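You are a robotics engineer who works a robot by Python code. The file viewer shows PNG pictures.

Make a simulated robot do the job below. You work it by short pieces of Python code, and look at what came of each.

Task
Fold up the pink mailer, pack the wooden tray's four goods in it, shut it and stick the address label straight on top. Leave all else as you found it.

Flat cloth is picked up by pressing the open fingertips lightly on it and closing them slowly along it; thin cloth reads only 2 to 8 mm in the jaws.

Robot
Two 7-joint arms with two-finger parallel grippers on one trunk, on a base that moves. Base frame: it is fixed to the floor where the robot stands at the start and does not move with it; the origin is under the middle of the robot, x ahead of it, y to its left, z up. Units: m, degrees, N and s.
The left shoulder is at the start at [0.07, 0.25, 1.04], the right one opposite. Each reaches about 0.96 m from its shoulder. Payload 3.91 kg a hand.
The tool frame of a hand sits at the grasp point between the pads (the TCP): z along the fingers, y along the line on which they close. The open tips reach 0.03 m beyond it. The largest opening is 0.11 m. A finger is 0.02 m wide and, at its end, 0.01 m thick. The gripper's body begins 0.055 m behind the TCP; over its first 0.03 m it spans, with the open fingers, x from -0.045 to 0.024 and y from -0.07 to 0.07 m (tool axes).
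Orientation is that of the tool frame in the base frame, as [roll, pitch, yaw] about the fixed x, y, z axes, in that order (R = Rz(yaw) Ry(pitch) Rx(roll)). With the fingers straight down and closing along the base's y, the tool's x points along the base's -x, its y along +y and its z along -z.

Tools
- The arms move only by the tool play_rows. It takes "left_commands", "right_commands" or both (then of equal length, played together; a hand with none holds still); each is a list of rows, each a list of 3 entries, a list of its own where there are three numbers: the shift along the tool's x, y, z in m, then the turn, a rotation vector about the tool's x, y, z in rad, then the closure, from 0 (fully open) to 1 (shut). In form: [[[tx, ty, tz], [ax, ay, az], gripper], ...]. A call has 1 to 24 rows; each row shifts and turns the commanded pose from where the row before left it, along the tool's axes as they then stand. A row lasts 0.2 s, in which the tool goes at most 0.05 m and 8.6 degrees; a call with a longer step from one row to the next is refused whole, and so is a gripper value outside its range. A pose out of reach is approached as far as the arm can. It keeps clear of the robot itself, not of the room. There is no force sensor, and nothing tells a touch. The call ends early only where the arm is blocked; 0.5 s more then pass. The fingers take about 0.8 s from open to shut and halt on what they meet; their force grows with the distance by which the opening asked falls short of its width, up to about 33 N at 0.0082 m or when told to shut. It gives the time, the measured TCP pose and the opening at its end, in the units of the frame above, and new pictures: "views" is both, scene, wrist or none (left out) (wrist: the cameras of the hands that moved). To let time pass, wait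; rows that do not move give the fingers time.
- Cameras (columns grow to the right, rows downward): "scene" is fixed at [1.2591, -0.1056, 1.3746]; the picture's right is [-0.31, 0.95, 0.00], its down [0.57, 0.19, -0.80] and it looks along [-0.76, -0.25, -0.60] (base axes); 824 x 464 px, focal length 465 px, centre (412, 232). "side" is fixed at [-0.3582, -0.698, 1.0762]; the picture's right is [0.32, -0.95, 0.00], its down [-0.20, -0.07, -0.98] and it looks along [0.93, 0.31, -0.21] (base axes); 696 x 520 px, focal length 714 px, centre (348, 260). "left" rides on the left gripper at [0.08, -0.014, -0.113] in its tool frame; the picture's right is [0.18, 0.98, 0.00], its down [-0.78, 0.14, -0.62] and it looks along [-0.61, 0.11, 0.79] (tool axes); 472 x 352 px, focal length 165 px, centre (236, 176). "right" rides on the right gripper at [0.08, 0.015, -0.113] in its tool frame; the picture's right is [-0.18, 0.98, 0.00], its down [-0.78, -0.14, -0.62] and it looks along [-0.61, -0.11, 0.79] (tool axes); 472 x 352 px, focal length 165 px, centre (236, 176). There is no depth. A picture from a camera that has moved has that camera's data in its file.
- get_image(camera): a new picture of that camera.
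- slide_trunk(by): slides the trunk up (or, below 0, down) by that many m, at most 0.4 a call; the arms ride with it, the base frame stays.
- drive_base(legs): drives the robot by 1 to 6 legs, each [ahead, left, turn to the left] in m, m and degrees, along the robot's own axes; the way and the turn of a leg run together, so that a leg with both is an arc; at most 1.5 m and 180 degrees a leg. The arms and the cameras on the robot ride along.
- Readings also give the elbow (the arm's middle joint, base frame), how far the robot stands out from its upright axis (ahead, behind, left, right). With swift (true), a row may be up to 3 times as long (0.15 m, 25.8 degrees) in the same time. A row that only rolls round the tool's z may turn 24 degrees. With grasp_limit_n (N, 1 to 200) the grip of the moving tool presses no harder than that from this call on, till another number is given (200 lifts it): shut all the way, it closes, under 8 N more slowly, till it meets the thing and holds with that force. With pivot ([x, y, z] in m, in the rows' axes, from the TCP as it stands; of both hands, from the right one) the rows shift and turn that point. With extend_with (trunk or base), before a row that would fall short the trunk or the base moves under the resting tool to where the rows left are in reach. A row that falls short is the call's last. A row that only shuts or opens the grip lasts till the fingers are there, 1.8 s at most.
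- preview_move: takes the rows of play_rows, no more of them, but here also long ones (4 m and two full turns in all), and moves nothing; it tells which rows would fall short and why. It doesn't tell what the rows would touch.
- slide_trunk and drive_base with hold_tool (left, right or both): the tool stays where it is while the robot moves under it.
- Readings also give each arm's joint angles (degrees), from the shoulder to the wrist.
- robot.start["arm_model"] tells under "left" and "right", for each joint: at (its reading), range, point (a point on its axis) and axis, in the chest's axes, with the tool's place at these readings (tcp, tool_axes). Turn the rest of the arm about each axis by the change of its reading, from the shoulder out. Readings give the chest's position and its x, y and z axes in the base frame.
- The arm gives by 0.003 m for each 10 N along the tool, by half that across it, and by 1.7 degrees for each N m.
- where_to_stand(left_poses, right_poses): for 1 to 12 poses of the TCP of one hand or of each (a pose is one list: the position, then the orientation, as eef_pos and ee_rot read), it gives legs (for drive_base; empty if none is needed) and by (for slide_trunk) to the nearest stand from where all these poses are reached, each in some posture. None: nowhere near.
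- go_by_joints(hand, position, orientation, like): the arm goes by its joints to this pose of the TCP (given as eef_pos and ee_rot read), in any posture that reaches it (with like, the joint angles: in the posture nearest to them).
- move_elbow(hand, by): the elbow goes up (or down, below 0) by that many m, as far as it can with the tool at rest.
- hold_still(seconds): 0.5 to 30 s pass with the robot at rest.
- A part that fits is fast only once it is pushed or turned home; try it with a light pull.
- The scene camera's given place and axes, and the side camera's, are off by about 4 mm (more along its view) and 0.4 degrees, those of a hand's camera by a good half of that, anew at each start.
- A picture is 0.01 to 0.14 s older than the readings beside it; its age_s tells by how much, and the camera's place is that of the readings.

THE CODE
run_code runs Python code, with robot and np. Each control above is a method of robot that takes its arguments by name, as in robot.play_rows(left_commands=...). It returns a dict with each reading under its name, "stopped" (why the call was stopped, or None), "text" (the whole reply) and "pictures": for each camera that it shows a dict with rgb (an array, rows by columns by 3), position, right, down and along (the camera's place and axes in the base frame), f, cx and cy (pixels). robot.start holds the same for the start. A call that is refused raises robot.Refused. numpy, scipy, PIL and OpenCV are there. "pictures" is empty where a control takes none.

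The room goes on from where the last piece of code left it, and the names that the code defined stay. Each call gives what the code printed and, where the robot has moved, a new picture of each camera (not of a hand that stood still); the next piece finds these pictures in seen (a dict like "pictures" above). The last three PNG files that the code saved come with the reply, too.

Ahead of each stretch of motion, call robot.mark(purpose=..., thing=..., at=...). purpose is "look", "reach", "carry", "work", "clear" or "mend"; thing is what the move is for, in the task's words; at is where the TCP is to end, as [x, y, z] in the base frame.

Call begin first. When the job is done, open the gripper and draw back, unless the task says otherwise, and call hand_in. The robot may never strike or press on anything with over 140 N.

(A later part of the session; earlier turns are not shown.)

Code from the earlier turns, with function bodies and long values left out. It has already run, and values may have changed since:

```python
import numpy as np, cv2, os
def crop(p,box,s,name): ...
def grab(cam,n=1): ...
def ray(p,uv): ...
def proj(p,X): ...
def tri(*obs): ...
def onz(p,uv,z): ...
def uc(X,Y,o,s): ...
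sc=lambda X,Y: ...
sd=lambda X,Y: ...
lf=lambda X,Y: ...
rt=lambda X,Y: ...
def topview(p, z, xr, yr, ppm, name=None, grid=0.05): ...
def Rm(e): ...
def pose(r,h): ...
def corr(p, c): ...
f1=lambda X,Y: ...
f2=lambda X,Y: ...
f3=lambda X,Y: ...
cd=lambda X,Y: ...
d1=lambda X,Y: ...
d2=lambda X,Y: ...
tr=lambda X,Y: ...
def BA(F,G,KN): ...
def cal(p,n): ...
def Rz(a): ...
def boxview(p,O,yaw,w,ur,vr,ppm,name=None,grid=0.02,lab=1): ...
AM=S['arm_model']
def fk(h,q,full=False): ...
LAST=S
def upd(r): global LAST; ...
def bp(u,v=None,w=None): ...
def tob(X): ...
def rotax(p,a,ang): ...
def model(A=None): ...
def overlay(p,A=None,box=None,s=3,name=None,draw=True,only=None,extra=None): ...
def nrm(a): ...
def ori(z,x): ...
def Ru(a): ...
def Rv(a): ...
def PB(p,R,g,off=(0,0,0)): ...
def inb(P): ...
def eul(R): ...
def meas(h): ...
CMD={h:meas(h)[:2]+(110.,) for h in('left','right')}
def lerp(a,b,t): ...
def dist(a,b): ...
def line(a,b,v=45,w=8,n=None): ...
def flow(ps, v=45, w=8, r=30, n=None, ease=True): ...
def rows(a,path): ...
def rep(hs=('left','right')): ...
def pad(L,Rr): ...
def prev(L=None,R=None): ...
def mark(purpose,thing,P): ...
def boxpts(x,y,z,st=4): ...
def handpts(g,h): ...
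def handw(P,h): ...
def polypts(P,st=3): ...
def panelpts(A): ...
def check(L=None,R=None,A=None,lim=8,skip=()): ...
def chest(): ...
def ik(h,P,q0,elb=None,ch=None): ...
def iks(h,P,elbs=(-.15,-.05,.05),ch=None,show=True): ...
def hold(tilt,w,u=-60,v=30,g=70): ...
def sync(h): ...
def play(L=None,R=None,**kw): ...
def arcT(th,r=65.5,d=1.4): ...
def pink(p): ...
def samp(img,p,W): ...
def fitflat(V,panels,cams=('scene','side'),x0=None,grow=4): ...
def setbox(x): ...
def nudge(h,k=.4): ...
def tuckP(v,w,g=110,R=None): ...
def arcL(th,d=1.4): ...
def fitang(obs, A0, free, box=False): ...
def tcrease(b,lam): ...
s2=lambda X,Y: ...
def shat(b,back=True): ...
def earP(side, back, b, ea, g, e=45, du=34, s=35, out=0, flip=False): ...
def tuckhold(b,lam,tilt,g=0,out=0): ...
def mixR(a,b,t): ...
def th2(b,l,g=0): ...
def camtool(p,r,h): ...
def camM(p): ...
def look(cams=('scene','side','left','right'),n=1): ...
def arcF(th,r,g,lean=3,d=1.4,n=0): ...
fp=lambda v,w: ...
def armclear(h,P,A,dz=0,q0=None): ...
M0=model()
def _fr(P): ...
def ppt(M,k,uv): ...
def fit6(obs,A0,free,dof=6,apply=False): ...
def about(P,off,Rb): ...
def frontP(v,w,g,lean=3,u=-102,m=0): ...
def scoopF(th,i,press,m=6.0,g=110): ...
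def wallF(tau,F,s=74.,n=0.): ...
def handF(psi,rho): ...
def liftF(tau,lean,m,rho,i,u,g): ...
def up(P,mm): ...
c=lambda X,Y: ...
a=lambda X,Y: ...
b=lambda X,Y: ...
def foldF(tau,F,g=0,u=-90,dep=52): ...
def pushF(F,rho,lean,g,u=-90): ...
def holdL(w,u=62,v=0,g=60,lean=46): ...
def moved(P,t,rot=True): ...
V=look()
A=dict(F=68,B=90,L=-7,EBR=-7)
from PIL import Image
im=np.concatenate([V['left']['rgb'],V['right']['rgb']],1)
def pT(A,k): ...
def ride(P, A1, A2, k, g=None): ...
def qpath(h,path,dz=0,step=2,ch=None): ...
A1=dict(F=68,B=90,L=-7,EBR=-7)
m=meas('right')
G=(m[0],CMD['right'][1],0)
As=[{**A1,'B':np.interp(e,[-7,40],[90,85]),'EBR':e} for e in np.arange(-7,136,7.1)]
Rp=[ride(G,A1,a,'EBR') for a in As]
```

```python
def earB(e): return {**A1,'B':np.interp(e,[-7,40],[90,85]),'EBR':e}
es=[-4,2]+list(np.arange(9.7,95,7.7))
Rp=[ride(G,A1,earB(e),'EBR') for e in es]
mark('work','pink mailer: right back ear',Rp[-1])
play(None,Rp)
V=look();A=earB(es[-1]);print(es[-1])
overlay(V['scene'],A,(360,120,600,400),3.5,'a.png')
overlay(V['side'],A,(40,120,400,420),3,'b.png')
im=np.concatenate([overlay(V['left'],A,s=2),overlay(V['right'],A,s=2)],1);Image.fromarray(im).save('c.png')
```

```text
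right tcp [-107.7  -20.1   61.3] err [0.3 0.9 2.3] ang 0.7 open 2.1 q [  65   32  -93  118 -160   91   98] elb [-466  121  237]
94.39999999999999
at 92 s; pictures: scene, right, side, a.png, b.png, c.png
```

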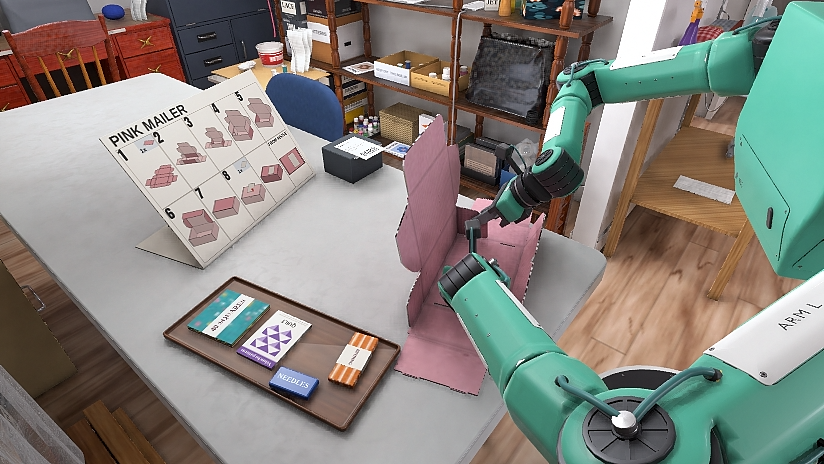

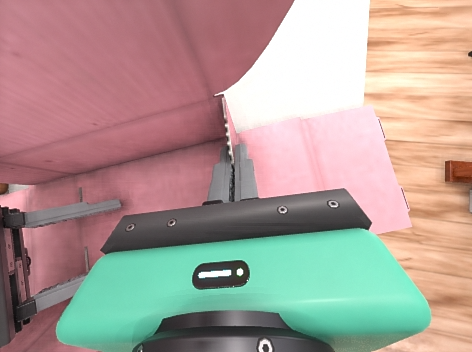

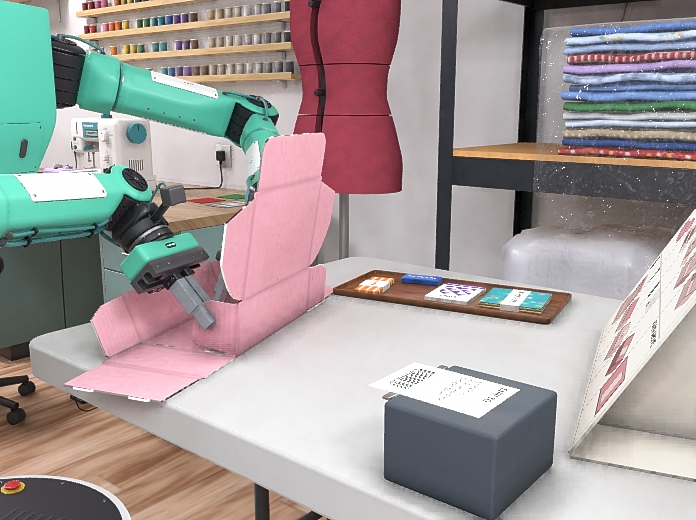

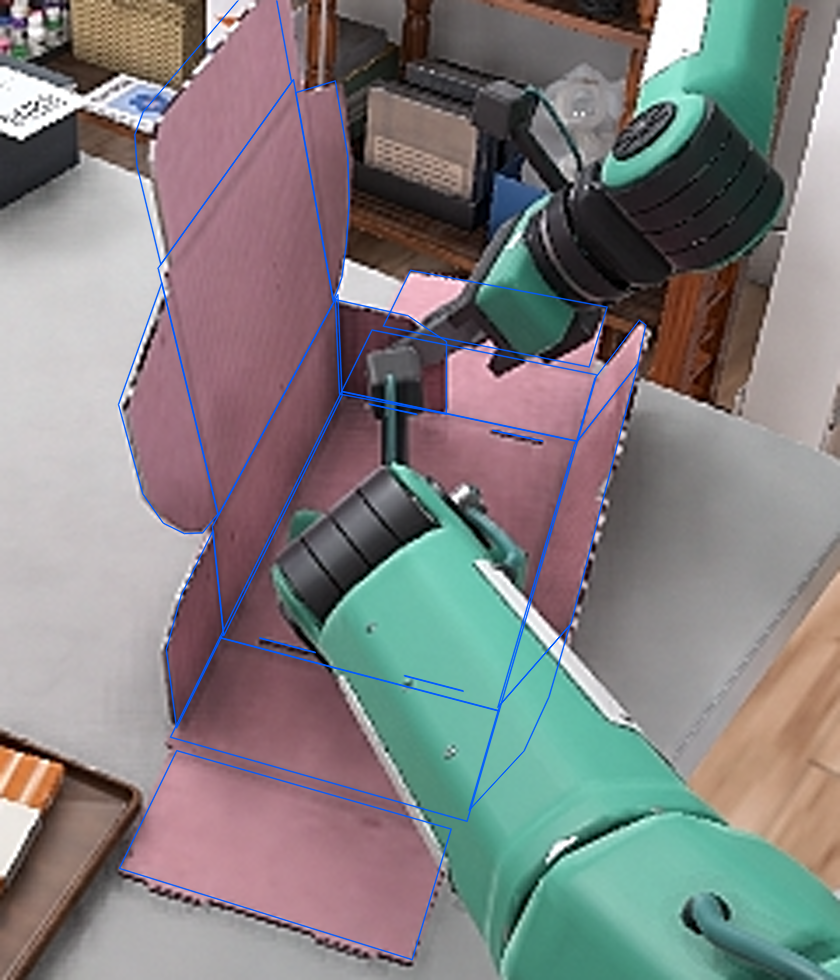

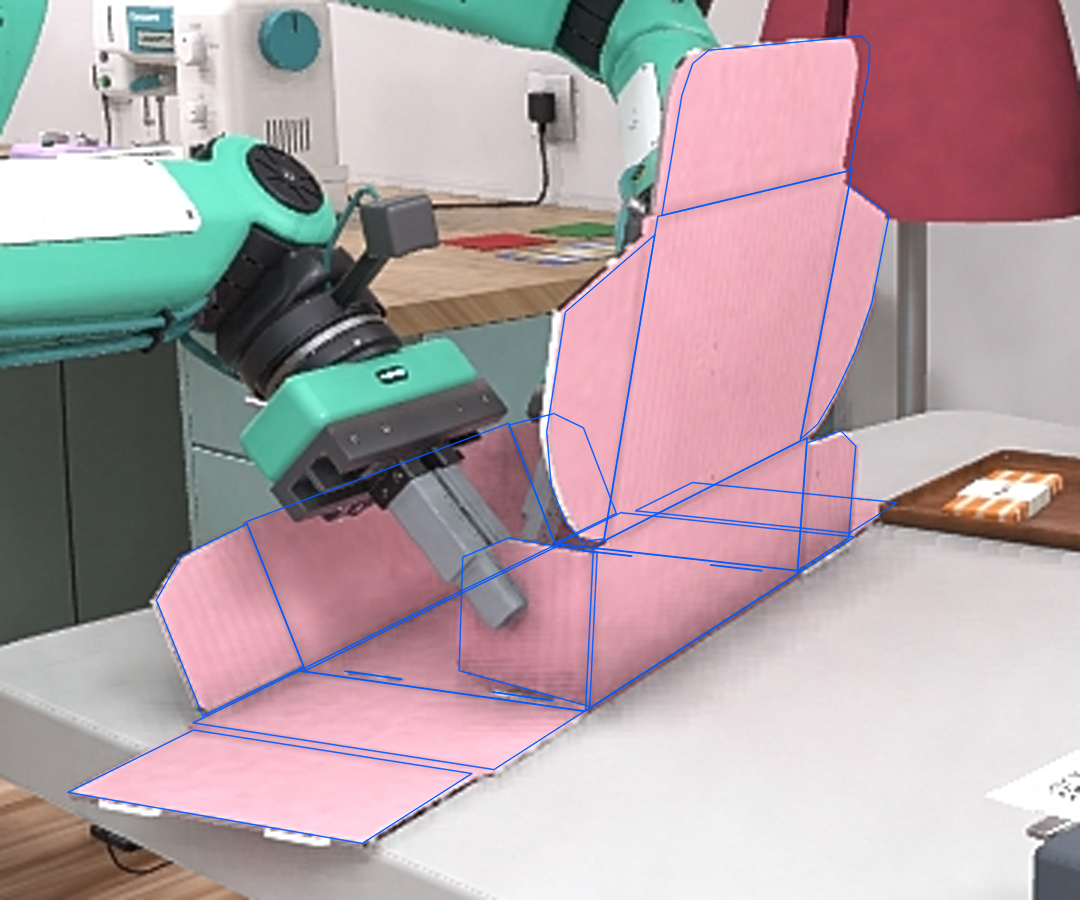

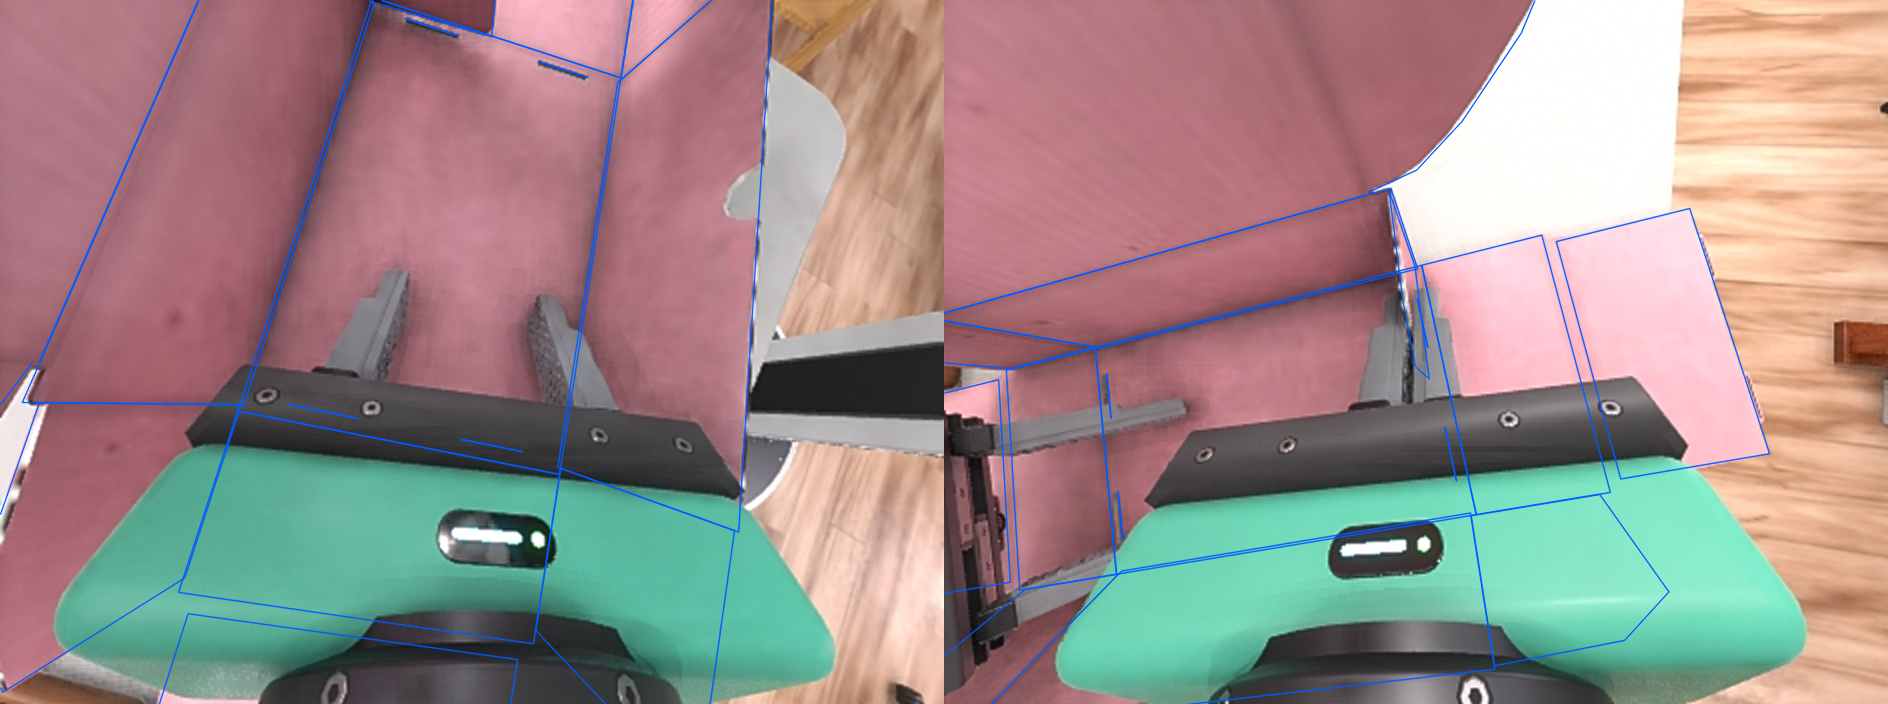

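```python
es=list(np.linspace(94.4,130,6)[1:])
Rp1=[ride(G,A1,earB(e),'EBR') for e in es]
qpath('right',Rp1);prev(None,Rp1)
for flip in(False,True):
    print('flip',flip)
    Pf=earP(-1,0,68,0,30,e=90,du=45,s=30,flip=flip)
    rel=ride(G,A1,earB(115),'EBR',30);rel=(rel[0]-rel[1][:,2]*.06+[0,0,.01],rel[1],30)
    Rp2=flow([Rp1[-1],rel,earP(-1,0,68,0,30,e=90,du=45,s=30,out=65,flip=flip),Pf])
    Rp3=[earP(-1,0,np.interp(e,[0,50],[68,84]),e,0,e=90,du=45,s=30,flip=flip) for e in np.linspace(0,130,18)]
    qpath('right',Rp1+Rp2+Rp3,step=4)
```

```text
0 [  66   29  -94  115 -158   96  104] err 0.0 [-442  108  237]
2 [  67   22  -94  108 -153  106  114] err 0.0 [-395   91  237]
4 [  68   15  -93   99 -147  114  123] err 0.0 [-352   82  237]
preview: every row is in reach
flip False
0 [  66   29  -94  115 -158   96  104] err 0.0 [-442  108  237]
4 [  68   15  -93   99 -147  114  123] err 0.0 [-352   82  237]
8 [  67   22  -89  119 -151  114  102] err 0.0 [-399   93  237]
12 [  65   29  -88  129 -150  108   72] err 0.0 [-448  111  237]
16 [  63   36  -85  135 -144  103   41] err 0.0 [-490  134  237]
20 [  61   41  -82  138 -137  100    9] err 0.0 [-522  156  237]
24 [  61   43  -87  131 -137   92   -7] err 0.0 [-528  161  237]
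28 [  61   40  -81  122 -123   92  -45] err 0.0 [-514  150  237]
32 [  63   37  -80  116 -118   92  -78] err 0.0 [-492  135  237]
36 [  64   33  -81  114 -118   93 -107] err 0.0 [-471  122  237]
40 [  65   30  -83  114 -118   93 -135] err 0.0 [-452  113  237]
flip True
0 [  66   29  -94  115 -158   96  104] err 0.0 [-442  108  237]
4 [  68   15  -93   99 -147  114  123] err 0.0 [-352   82  237]
8 [  68   23  -88  120 -143  115  133] err 0.0 [-405   91  246]
12 [  64   32  -83  130 -136  111  161] err 0.0 [-462  118  237]
16 [  43   40  -68  135 -145  104  172] err 0.1 [-516  206  159]
20 [  61   42  -85  129 -133   92  163] err 0.0 [-527  160  237]
24 [  62   39  -80  119 -120   92  126] err 0.0 [-508  146  237]
28 [  63   36  -80  115 -118   93   95] err 0.0 [-487  132  237]
32 [  64   32  -81  114 -118   93   66] err 0.0 [-465  119  237]
35 [  65   30  -83  114 -118   93   45] err 0.0 [-452  113  237]
at 92 s; pictures: scene, side
```

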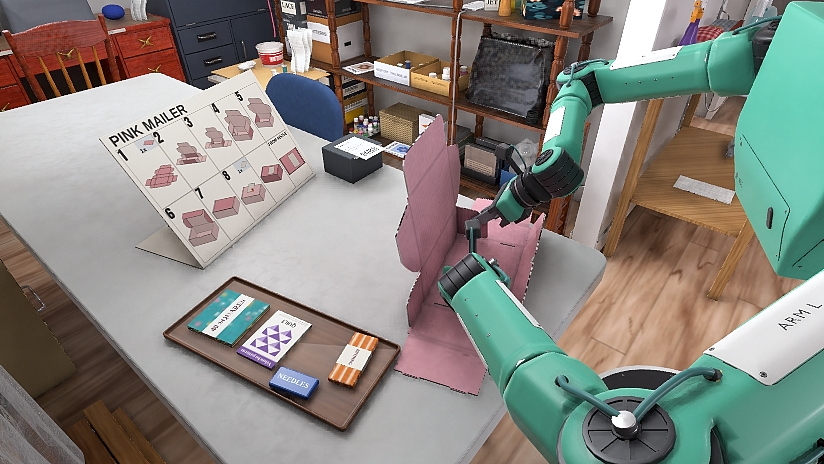

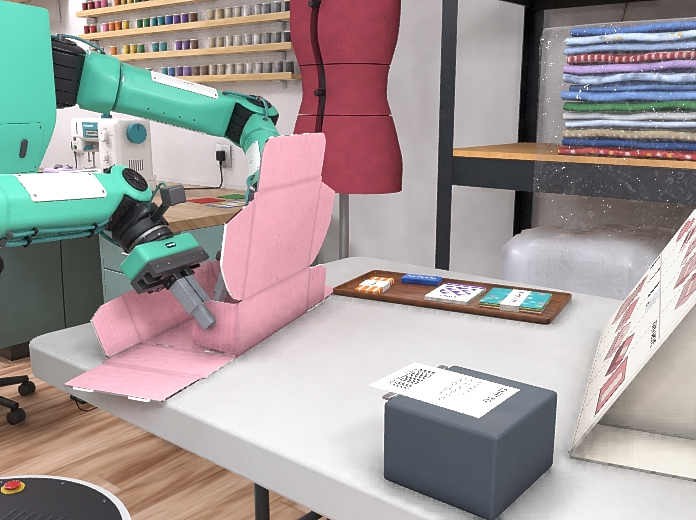

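```python
mark('work','pink mailer: right back ear',Rp1[-1])
ok=play(None,Rp1)
if ok:
    r1=ride(G,A1,earB(122),'EBR',14)
    rel=ride(G,A1,earB(105),'EBR',30);rel=(rel[0]-rel[1][:,2]*.035+[0,0,.03],rel[1],30)
    Pre=earP(-1,0,68,0,30,e=90,du=43,s=30,out=60)
    Rp2=flow([Rp1[-1],r1,rel,up(lerp(rel,Pre,.6),18),Pre],w=8.4)
    print(len(Rp2));check(None,Rp2,dict(F=68,B=76,L=-7,EBR=66),lim=15,skip=('EBR',))
    mark('reach','pink mailer: right front ear',Pre)
    play(None,Rp2)
V=look();A=dict(F=68,B=76,L=-7,EBR=66)
overlay(V['scene'],A,(360,120,600,400),3.5,'a.png')
overlay(V['side'],A,(40,120,400,420),3,'b.png')
im=np.concatenate([overlay(V['left'],A,s=2),overlay(V['right'],A,s=2)],1);Image.fromarray(im).save('c.png')
```

```text
right tcp [-74.  -33.5  59.6] err [0.6 1.7 1.8] ang 0.7 open 2.1 q [  73   15  -99  100 -140  112  128] elb [-346   70  268]
17
clear: {'L-R': (44.6, 0), ('L', 'f+', 'table'): (-2.5, 0), ('L', 'f+', 'base'): (0.5, 0), ('L', 'f-', 'table'): (-2.5, 0), ('L', 'f-', 'base'): (0.7, 16), ('L', 'body', 'F'): (11.4, 0), ('L', 'body', 'EFL'): (10.4, 16)}
right tcp [-155.8  120.3  110.1] err [0.7 0.3 0.1] ang 0.2 open 30.3 q [ 107   31 -128  140 -125   70   31] elb [-459   98  478]
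at 97 s; pictures: scene, right, side, a.png, b.png, c.png
```

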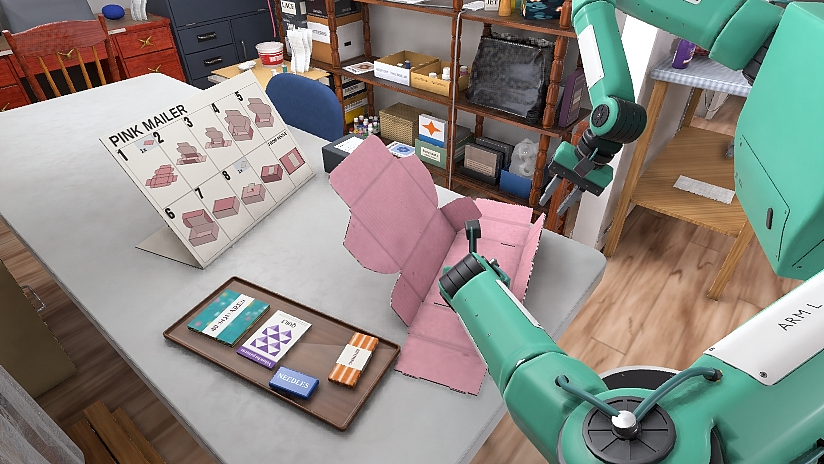

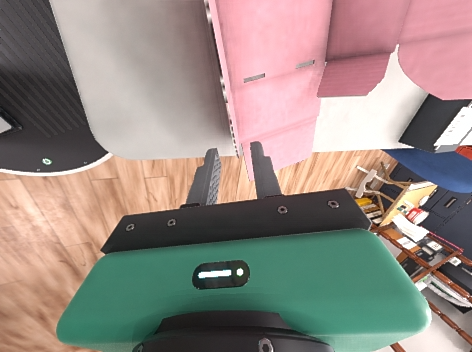

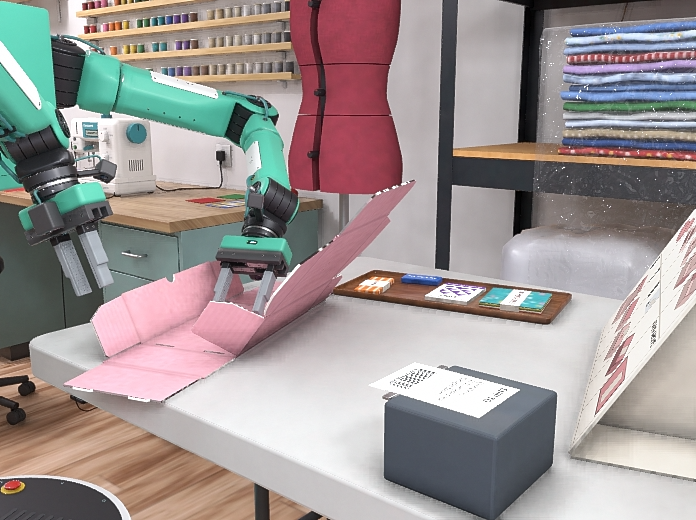

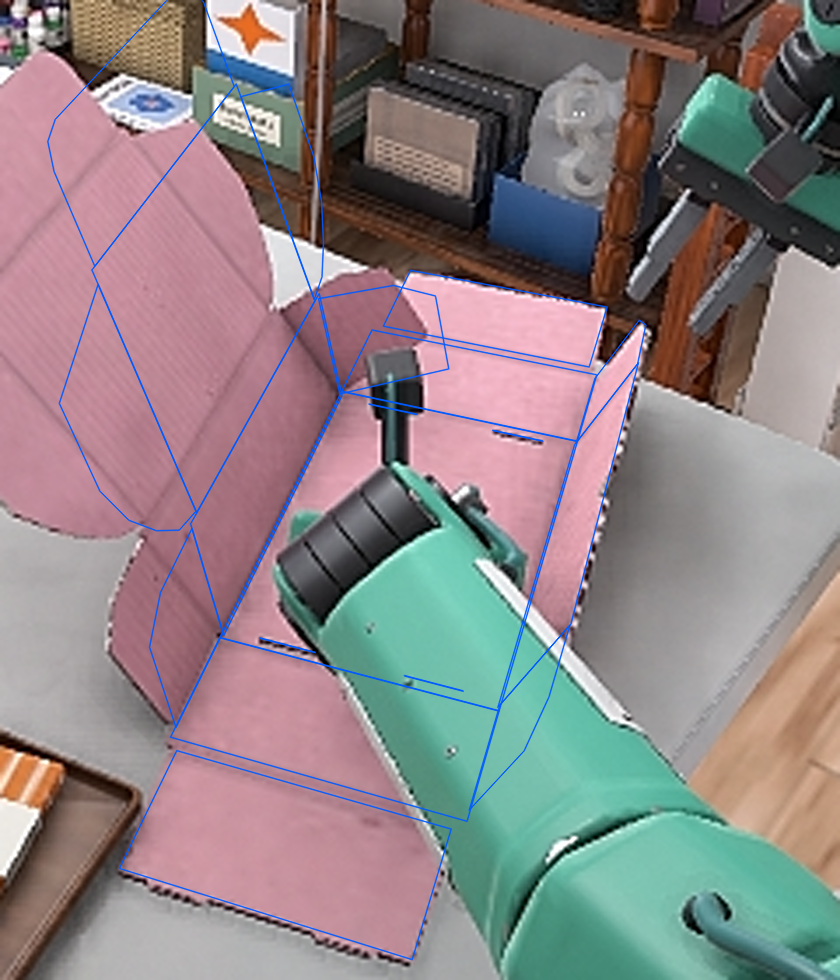

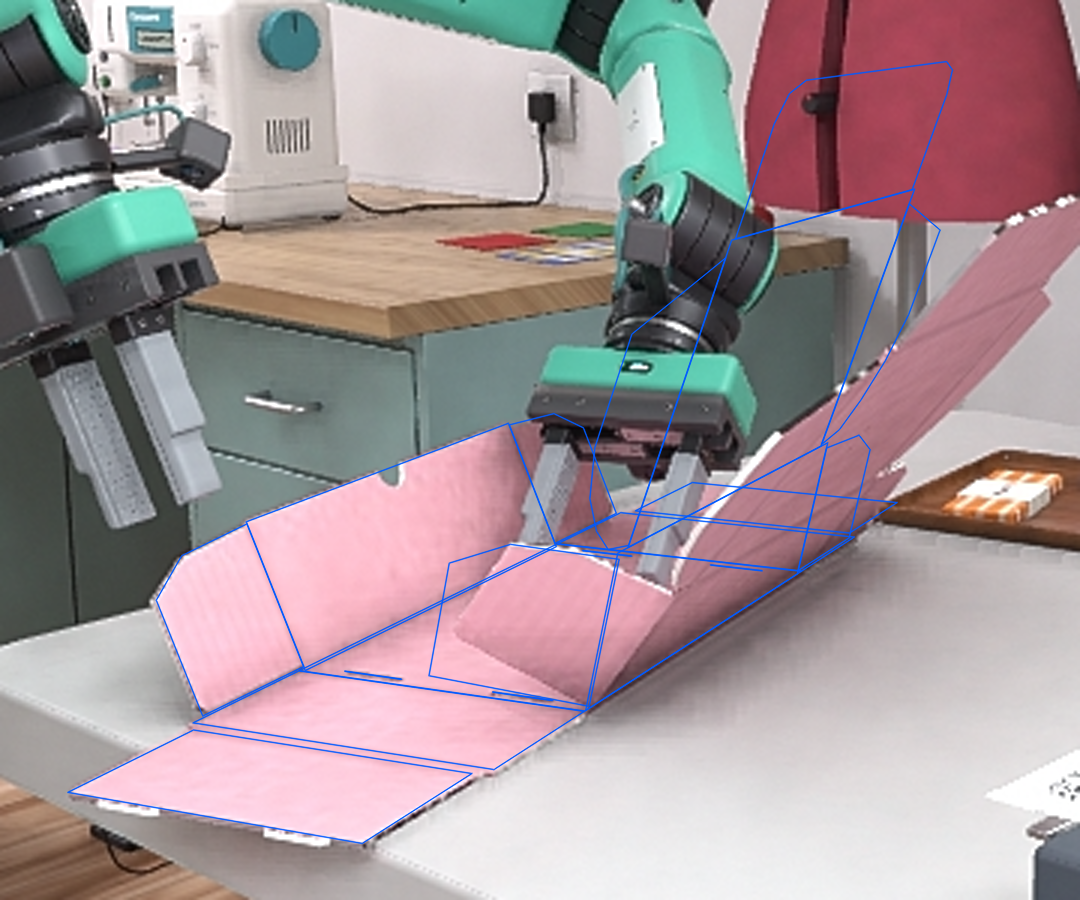

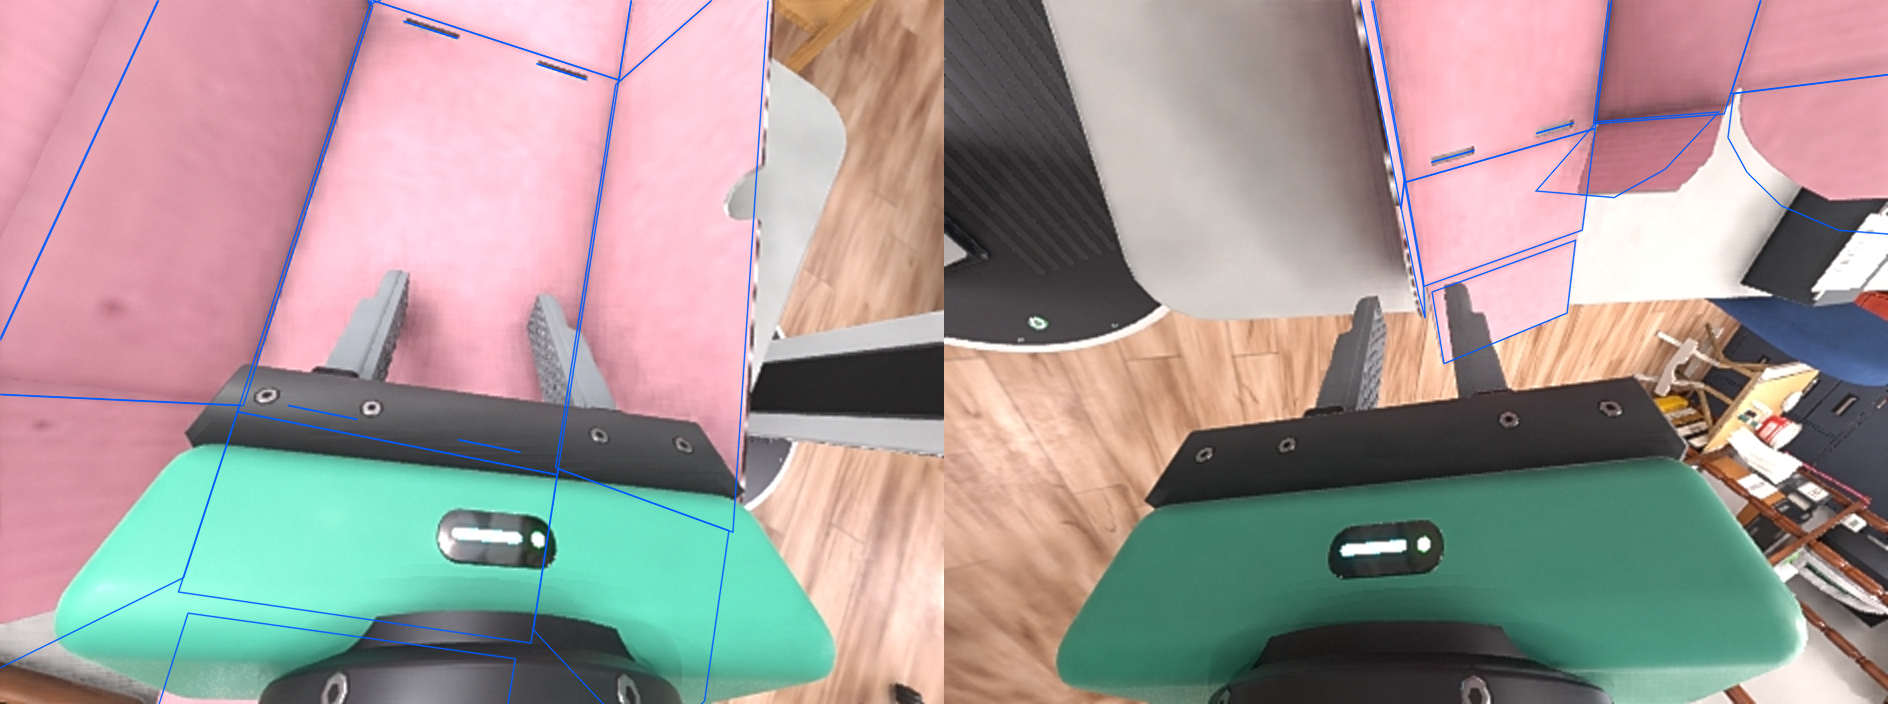

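```python
sd=V['side'];sc=V['scene'];rt=V['right']
obs=[(sd,uc(672,594,(40,120),3),'EBR',(-113.5,-148)),(sd,uc(455,635,(40,120),3),'EBR',(-184,-77)),(sd,uc(512,545,(40,120),3),'EBR',(-184,-131)),
(sc,uc(428,330,(360,120),3.5),'EBR',(-184,-77)),(sc,uc(387,270,(360,120),3.5),'EBR',(-184,-131)),(sc,uc(279,315,(360,120),3.5),'EBR',(-113.5,-148)),
(rt,uc(1578-944,194,(0,0),2),'EBR',(-184,-77)),(rt,uc(1678-944,190,(0,0),2),'EBR',(-184,-131)),
(sd,uc(1050,303,(40,120),3),'DL',(171,-266)),(sc,uc(190,122,(360,120),3.5),'DR',(-171,-266))]
A,_=fit6(obs,dict(F=68,B=55,L=-7,EBR=55),['B','L','EBR'],dof=0)
overlay(V['scene'],A,(300,100,600,400),3.2,'a.png')
overlay(V['side'],A,(40,120,440,420),2.7,'b.png')
overlay(V['right'],A,s=2.4,name='c.png')
```

```text
t [ 0. -0. -0.] rot [ 0. -0.  0.] {'B': 52.3, 'L': -4.3, 'EBR': 63.3} 
res [ 1.2  0.1 -2.1 -1.4 -0.2 -0.8  1.   0.6 -0.5 -1.4 -1.  -2.2 -1.3  0.4  0.1  0.3  1.1 -0.5  0.  -0.8]
at 97 s; pictures: a.png, b.png, c.png
```

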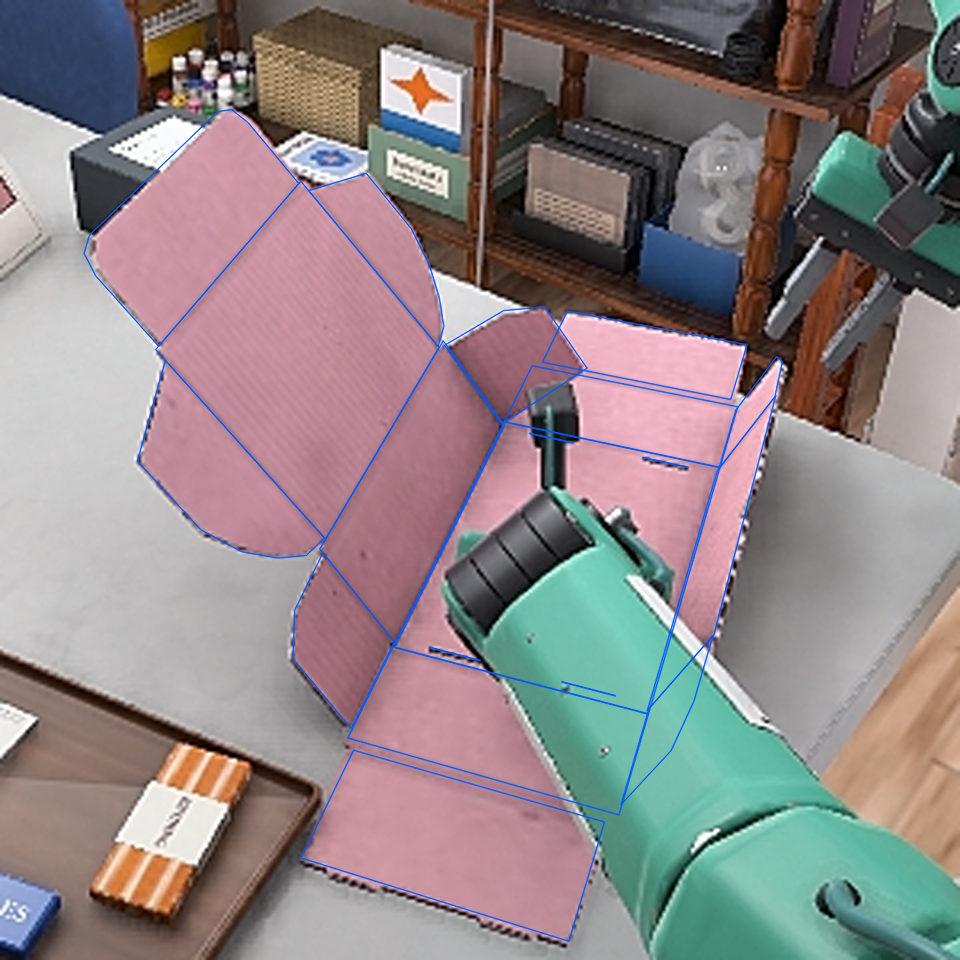

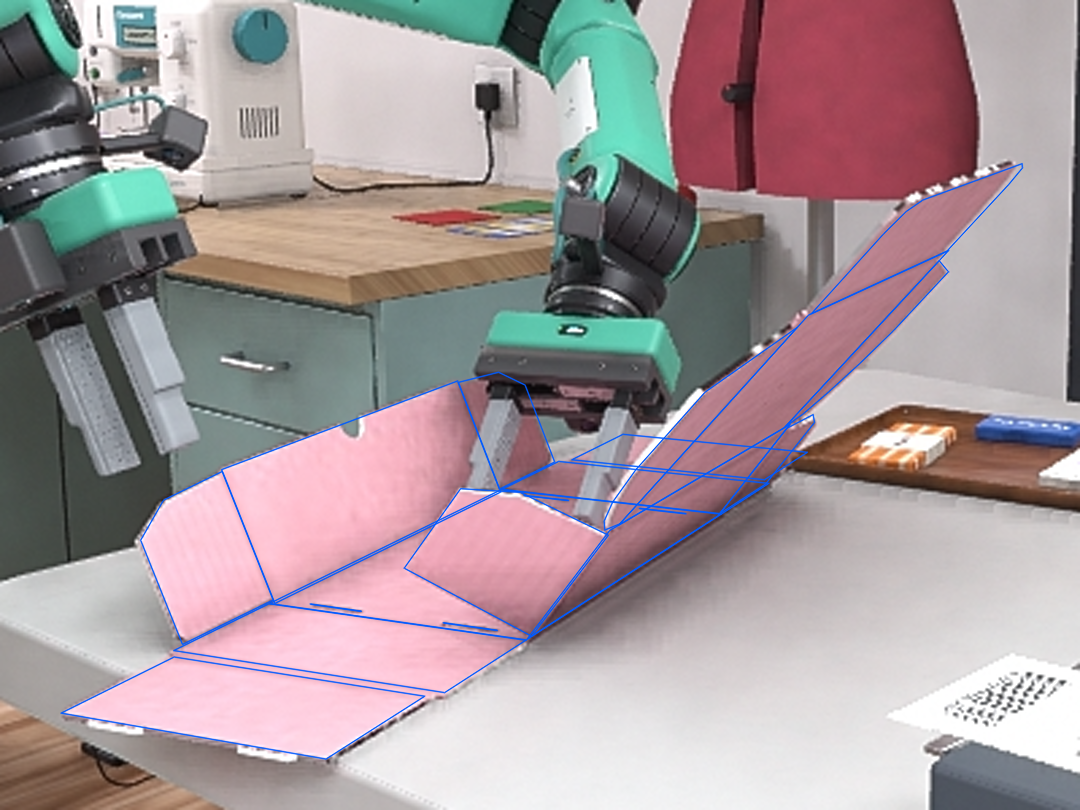

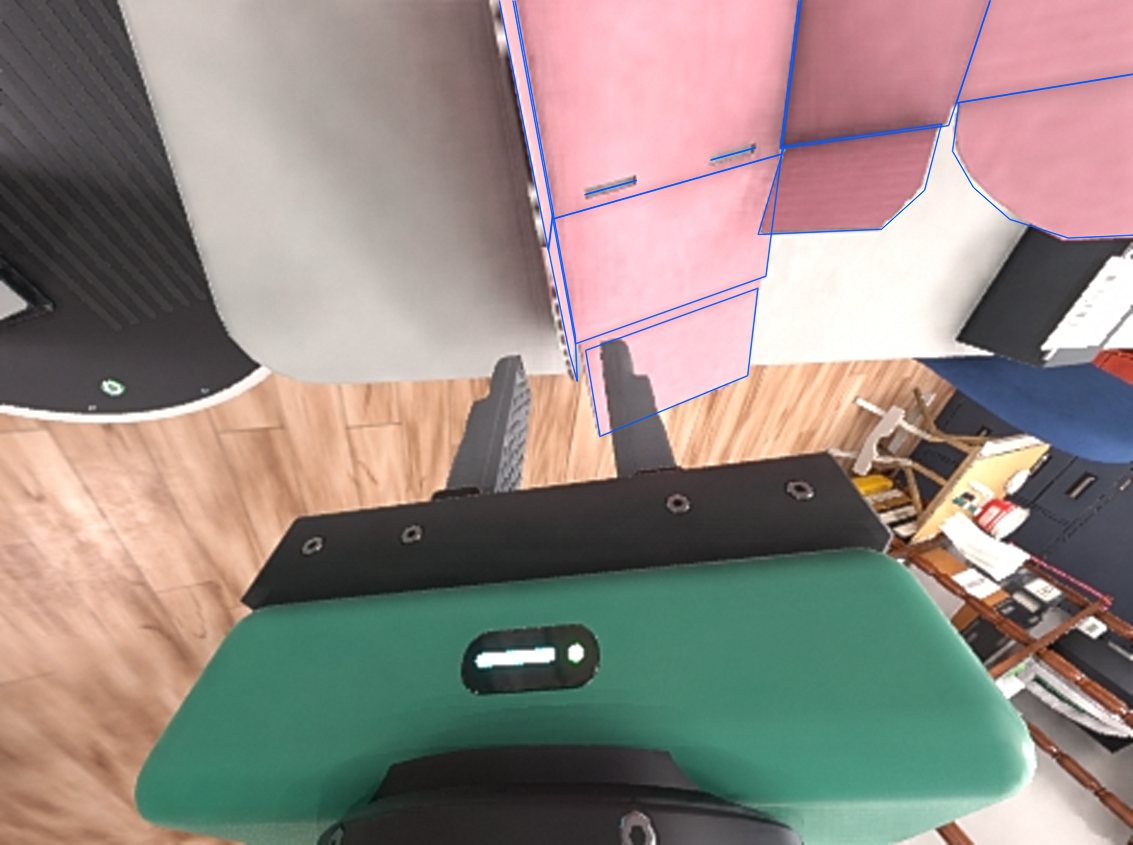

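```python
def boxedges(x,y,z):
    c=np.array([[a,b,d] for a in x for b in y for d in z],float)
    return [[c[i],c[j]] for i in range(8) for j in range(i+1,8) if (np.abs(c[i]-c[j])>1e-9).sum()==1]
def handlines(h,boxes):
    p,R=pose(LAST,h);out=[]
    for b in boxes: out+=[[p+R@a/1000 for a in e] for e in boxedges(*b)]
    return out
V=look(n=3)
bx=[((-25,25),(-60,60),(-75,-55)),((-45,-25),(-16,16),(-95,-55)),((-10,10),(15,25),(0,30)),((-10,10),(-25,-15),(0,30))]
a=overlay(V['side'],None,(0,140,130,310),6,draw=False);b=overlay(V['side'],None,(0,140,130,310),6,draw=False,extra=handlines('right',bx))
Image.fromarray(np.concatenate([a,b],1)).save('a.png')
a=overlay(V['scene'],None,(525,110,635,225),7,draw=False);b=overlay(V['scene'],None,(525,110,635,225),7,draw=False,extra=handlines('right',bx))
Image.fromarray(np.concatenate([a,b],1)).save('b.png')
a=overlay(V['side'],None,(205,215,305,325),7,draw=False);b=overlay(V['side'],None,(205,215,305,325),7,draw=False,extra=handlines('left',bx[:2]))
Image.fromarray(np.concatenate([a,b],1)).save('c.png')
```

```text
at 97 s; pictures: a.png, b.png, c.png
```

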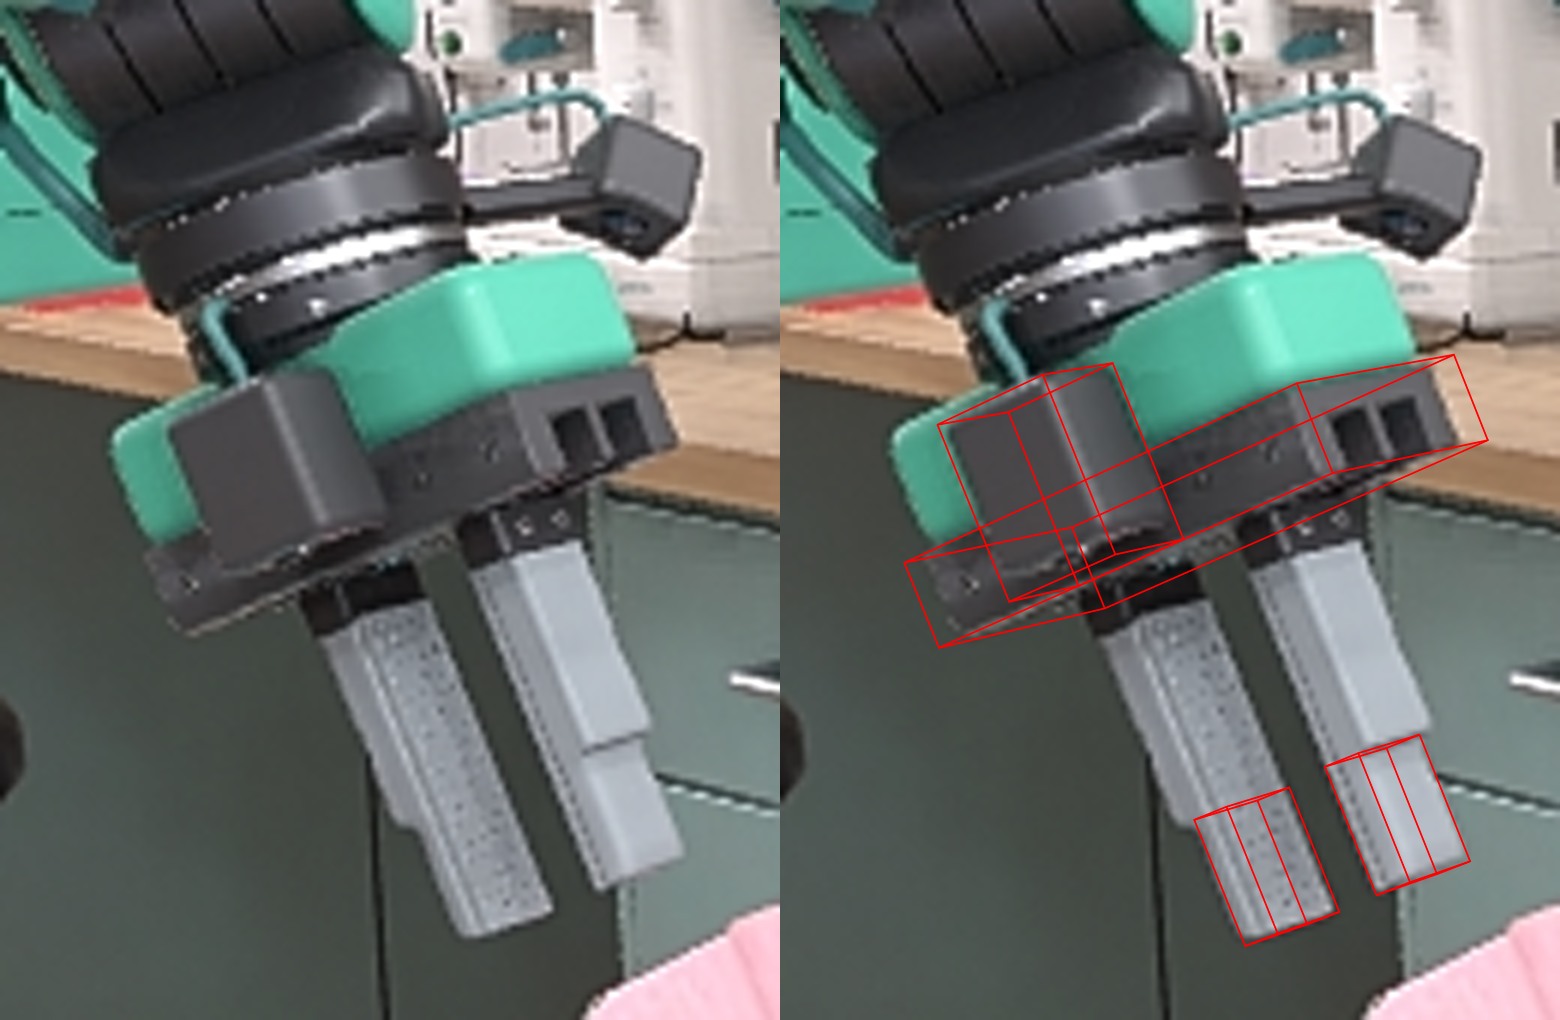

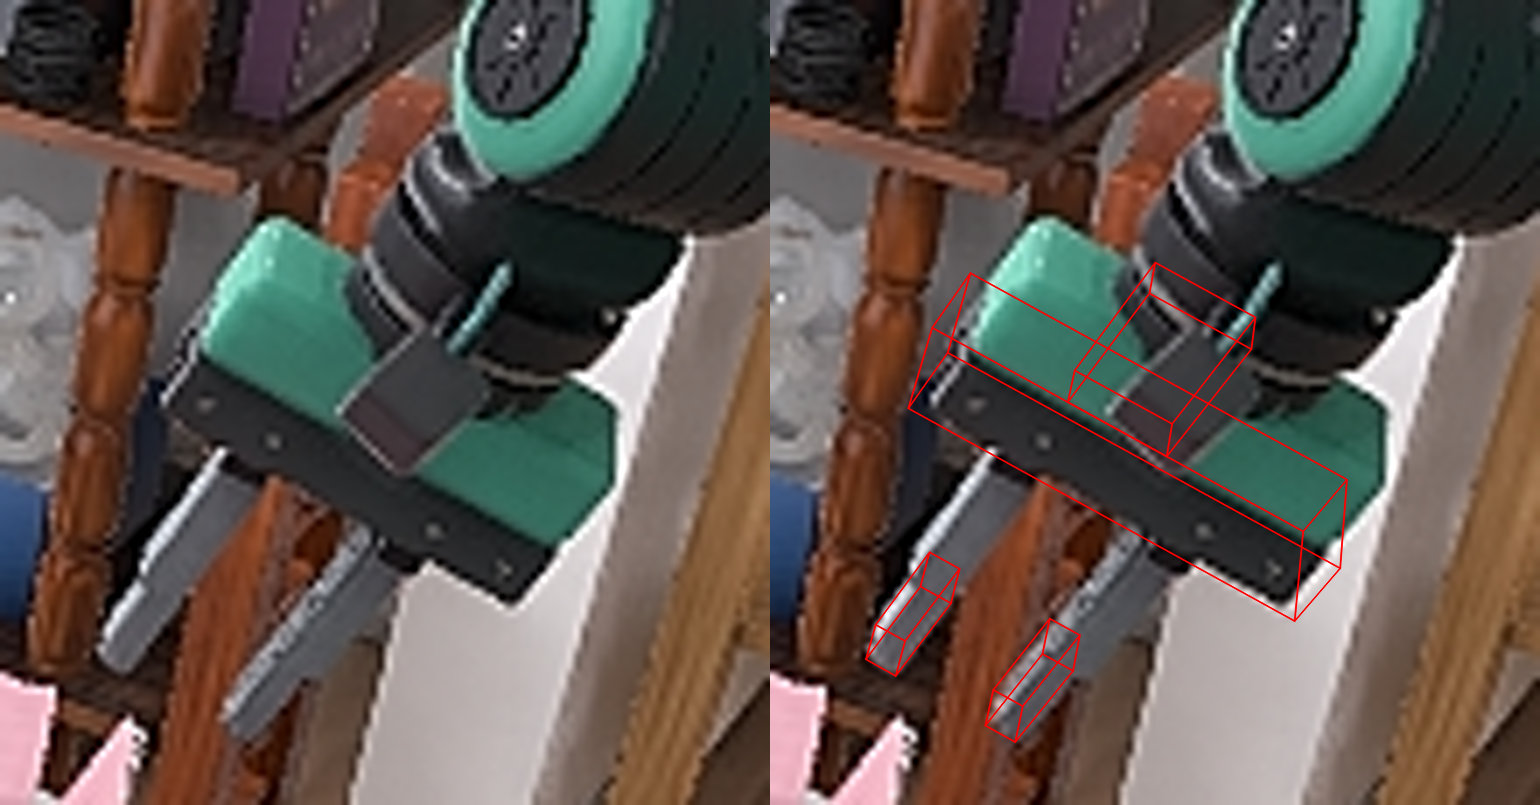

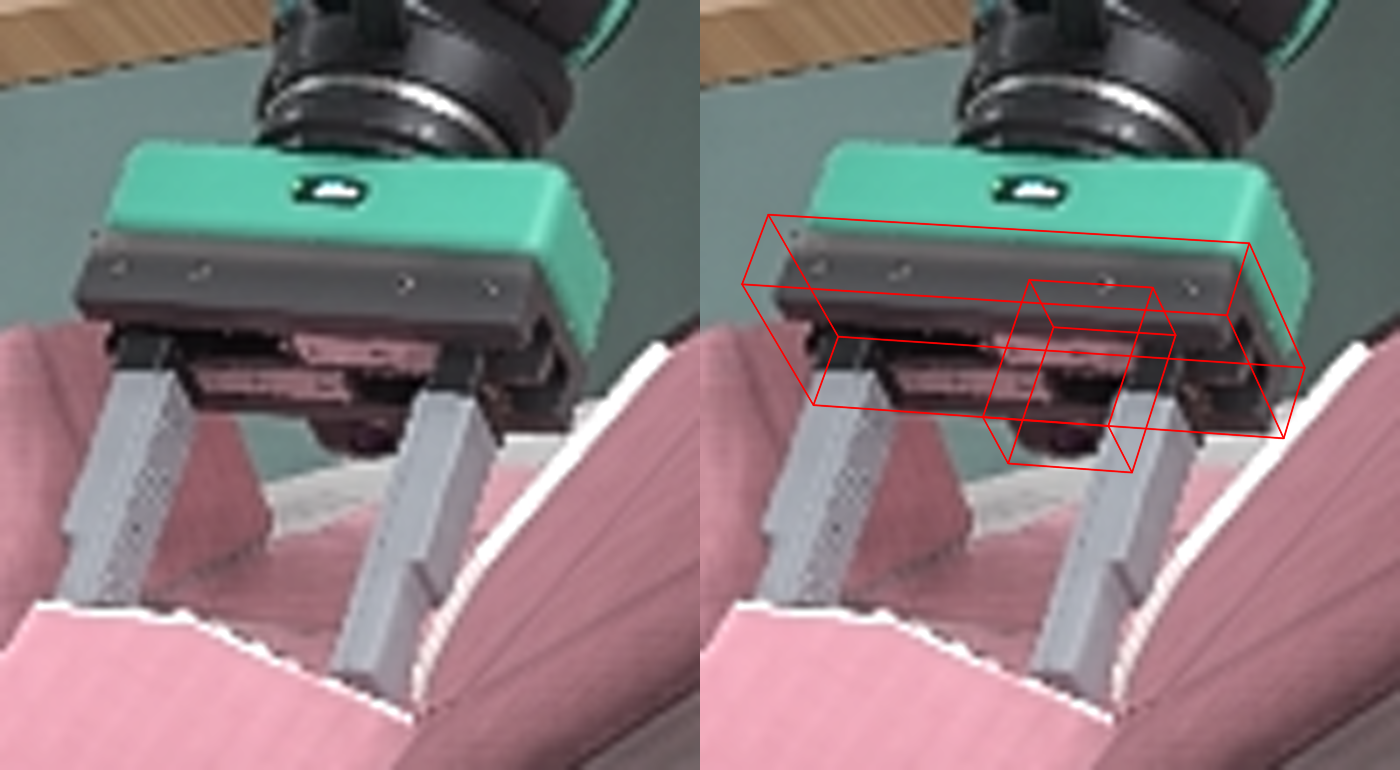

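```python
def efr(e,F,g=0): return earP(-1,0,F,e,g,e=90,du=43,s=30)
Rp=line(CMD['right'],efr(0,68,16),n=3)+[efr(0,68,0)]
mark('reach','pink mailer: right front ear',Rp[-1])
ok=play(None,Rp)
es=list(np.linspace(0,132,19)[1:]);Fs=[np.interp(e,[0,70],[68,86]) for e in es]
Rp=[efr(e,F) for e,F in zip(es,Fs)]
As=[dict(F=F,B=52,L=-4,EBR=63,EFR=e) for e,F in zip(es,Fs)]
check(None,Rp,As,lim=15,skip=('EFR',));prev(None,Rp)
print([np.round(dist(a,b)[1],1) for a,b in zip(Rp[:-1],Rp[1:])])
V=look(('right','side'));A=dict(F=68,B=52,L=-4,EBR=63)
overlay(V['right'],A,s=2.4,name='c.png')
```

```text
right tcp [-155.9   97.5   55.9] err [0.6 0.1 1.6] ang 0.2 open 2.2 q [  97   33 -128  133 -133   70   27] elb [-467   88  414]
clear: {'L-R': (108.2, 17), ('L', 'f+', 'table'): (-2.5, 0), ('L', 'f+', 'base'): (0.5, 0), ('L', 'f-', 'table'): (-2.5, 0), ('L', 'f-', 'base'): (0.7, 17), ('L', 'body', 'F'): (0.5, 8), ('L', 'body', 'EFL'): (0.4, 7), ('L', 'f+', 'F'): (12.6, 17), ('L', 'f+', 'EFL'): (12.4, 9)}
preview: every row is in reach
[np.float64(7.6), np.float64(7.6), np.float64(7.6), np.float64(7.6), np.float64(7.6), np.float64(7.6), np.float64(7.6), np.float64(7.6), np.float64(7.4), np.float64(7.3), np.float64(7.3), np.float64(7.3), np.float64(7.3), np.float64(7.3), np.float64(7.3), np.float64(7.3), np.float64(7.3)]
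at 99 s; pictures: scene, right, side, c.png
```

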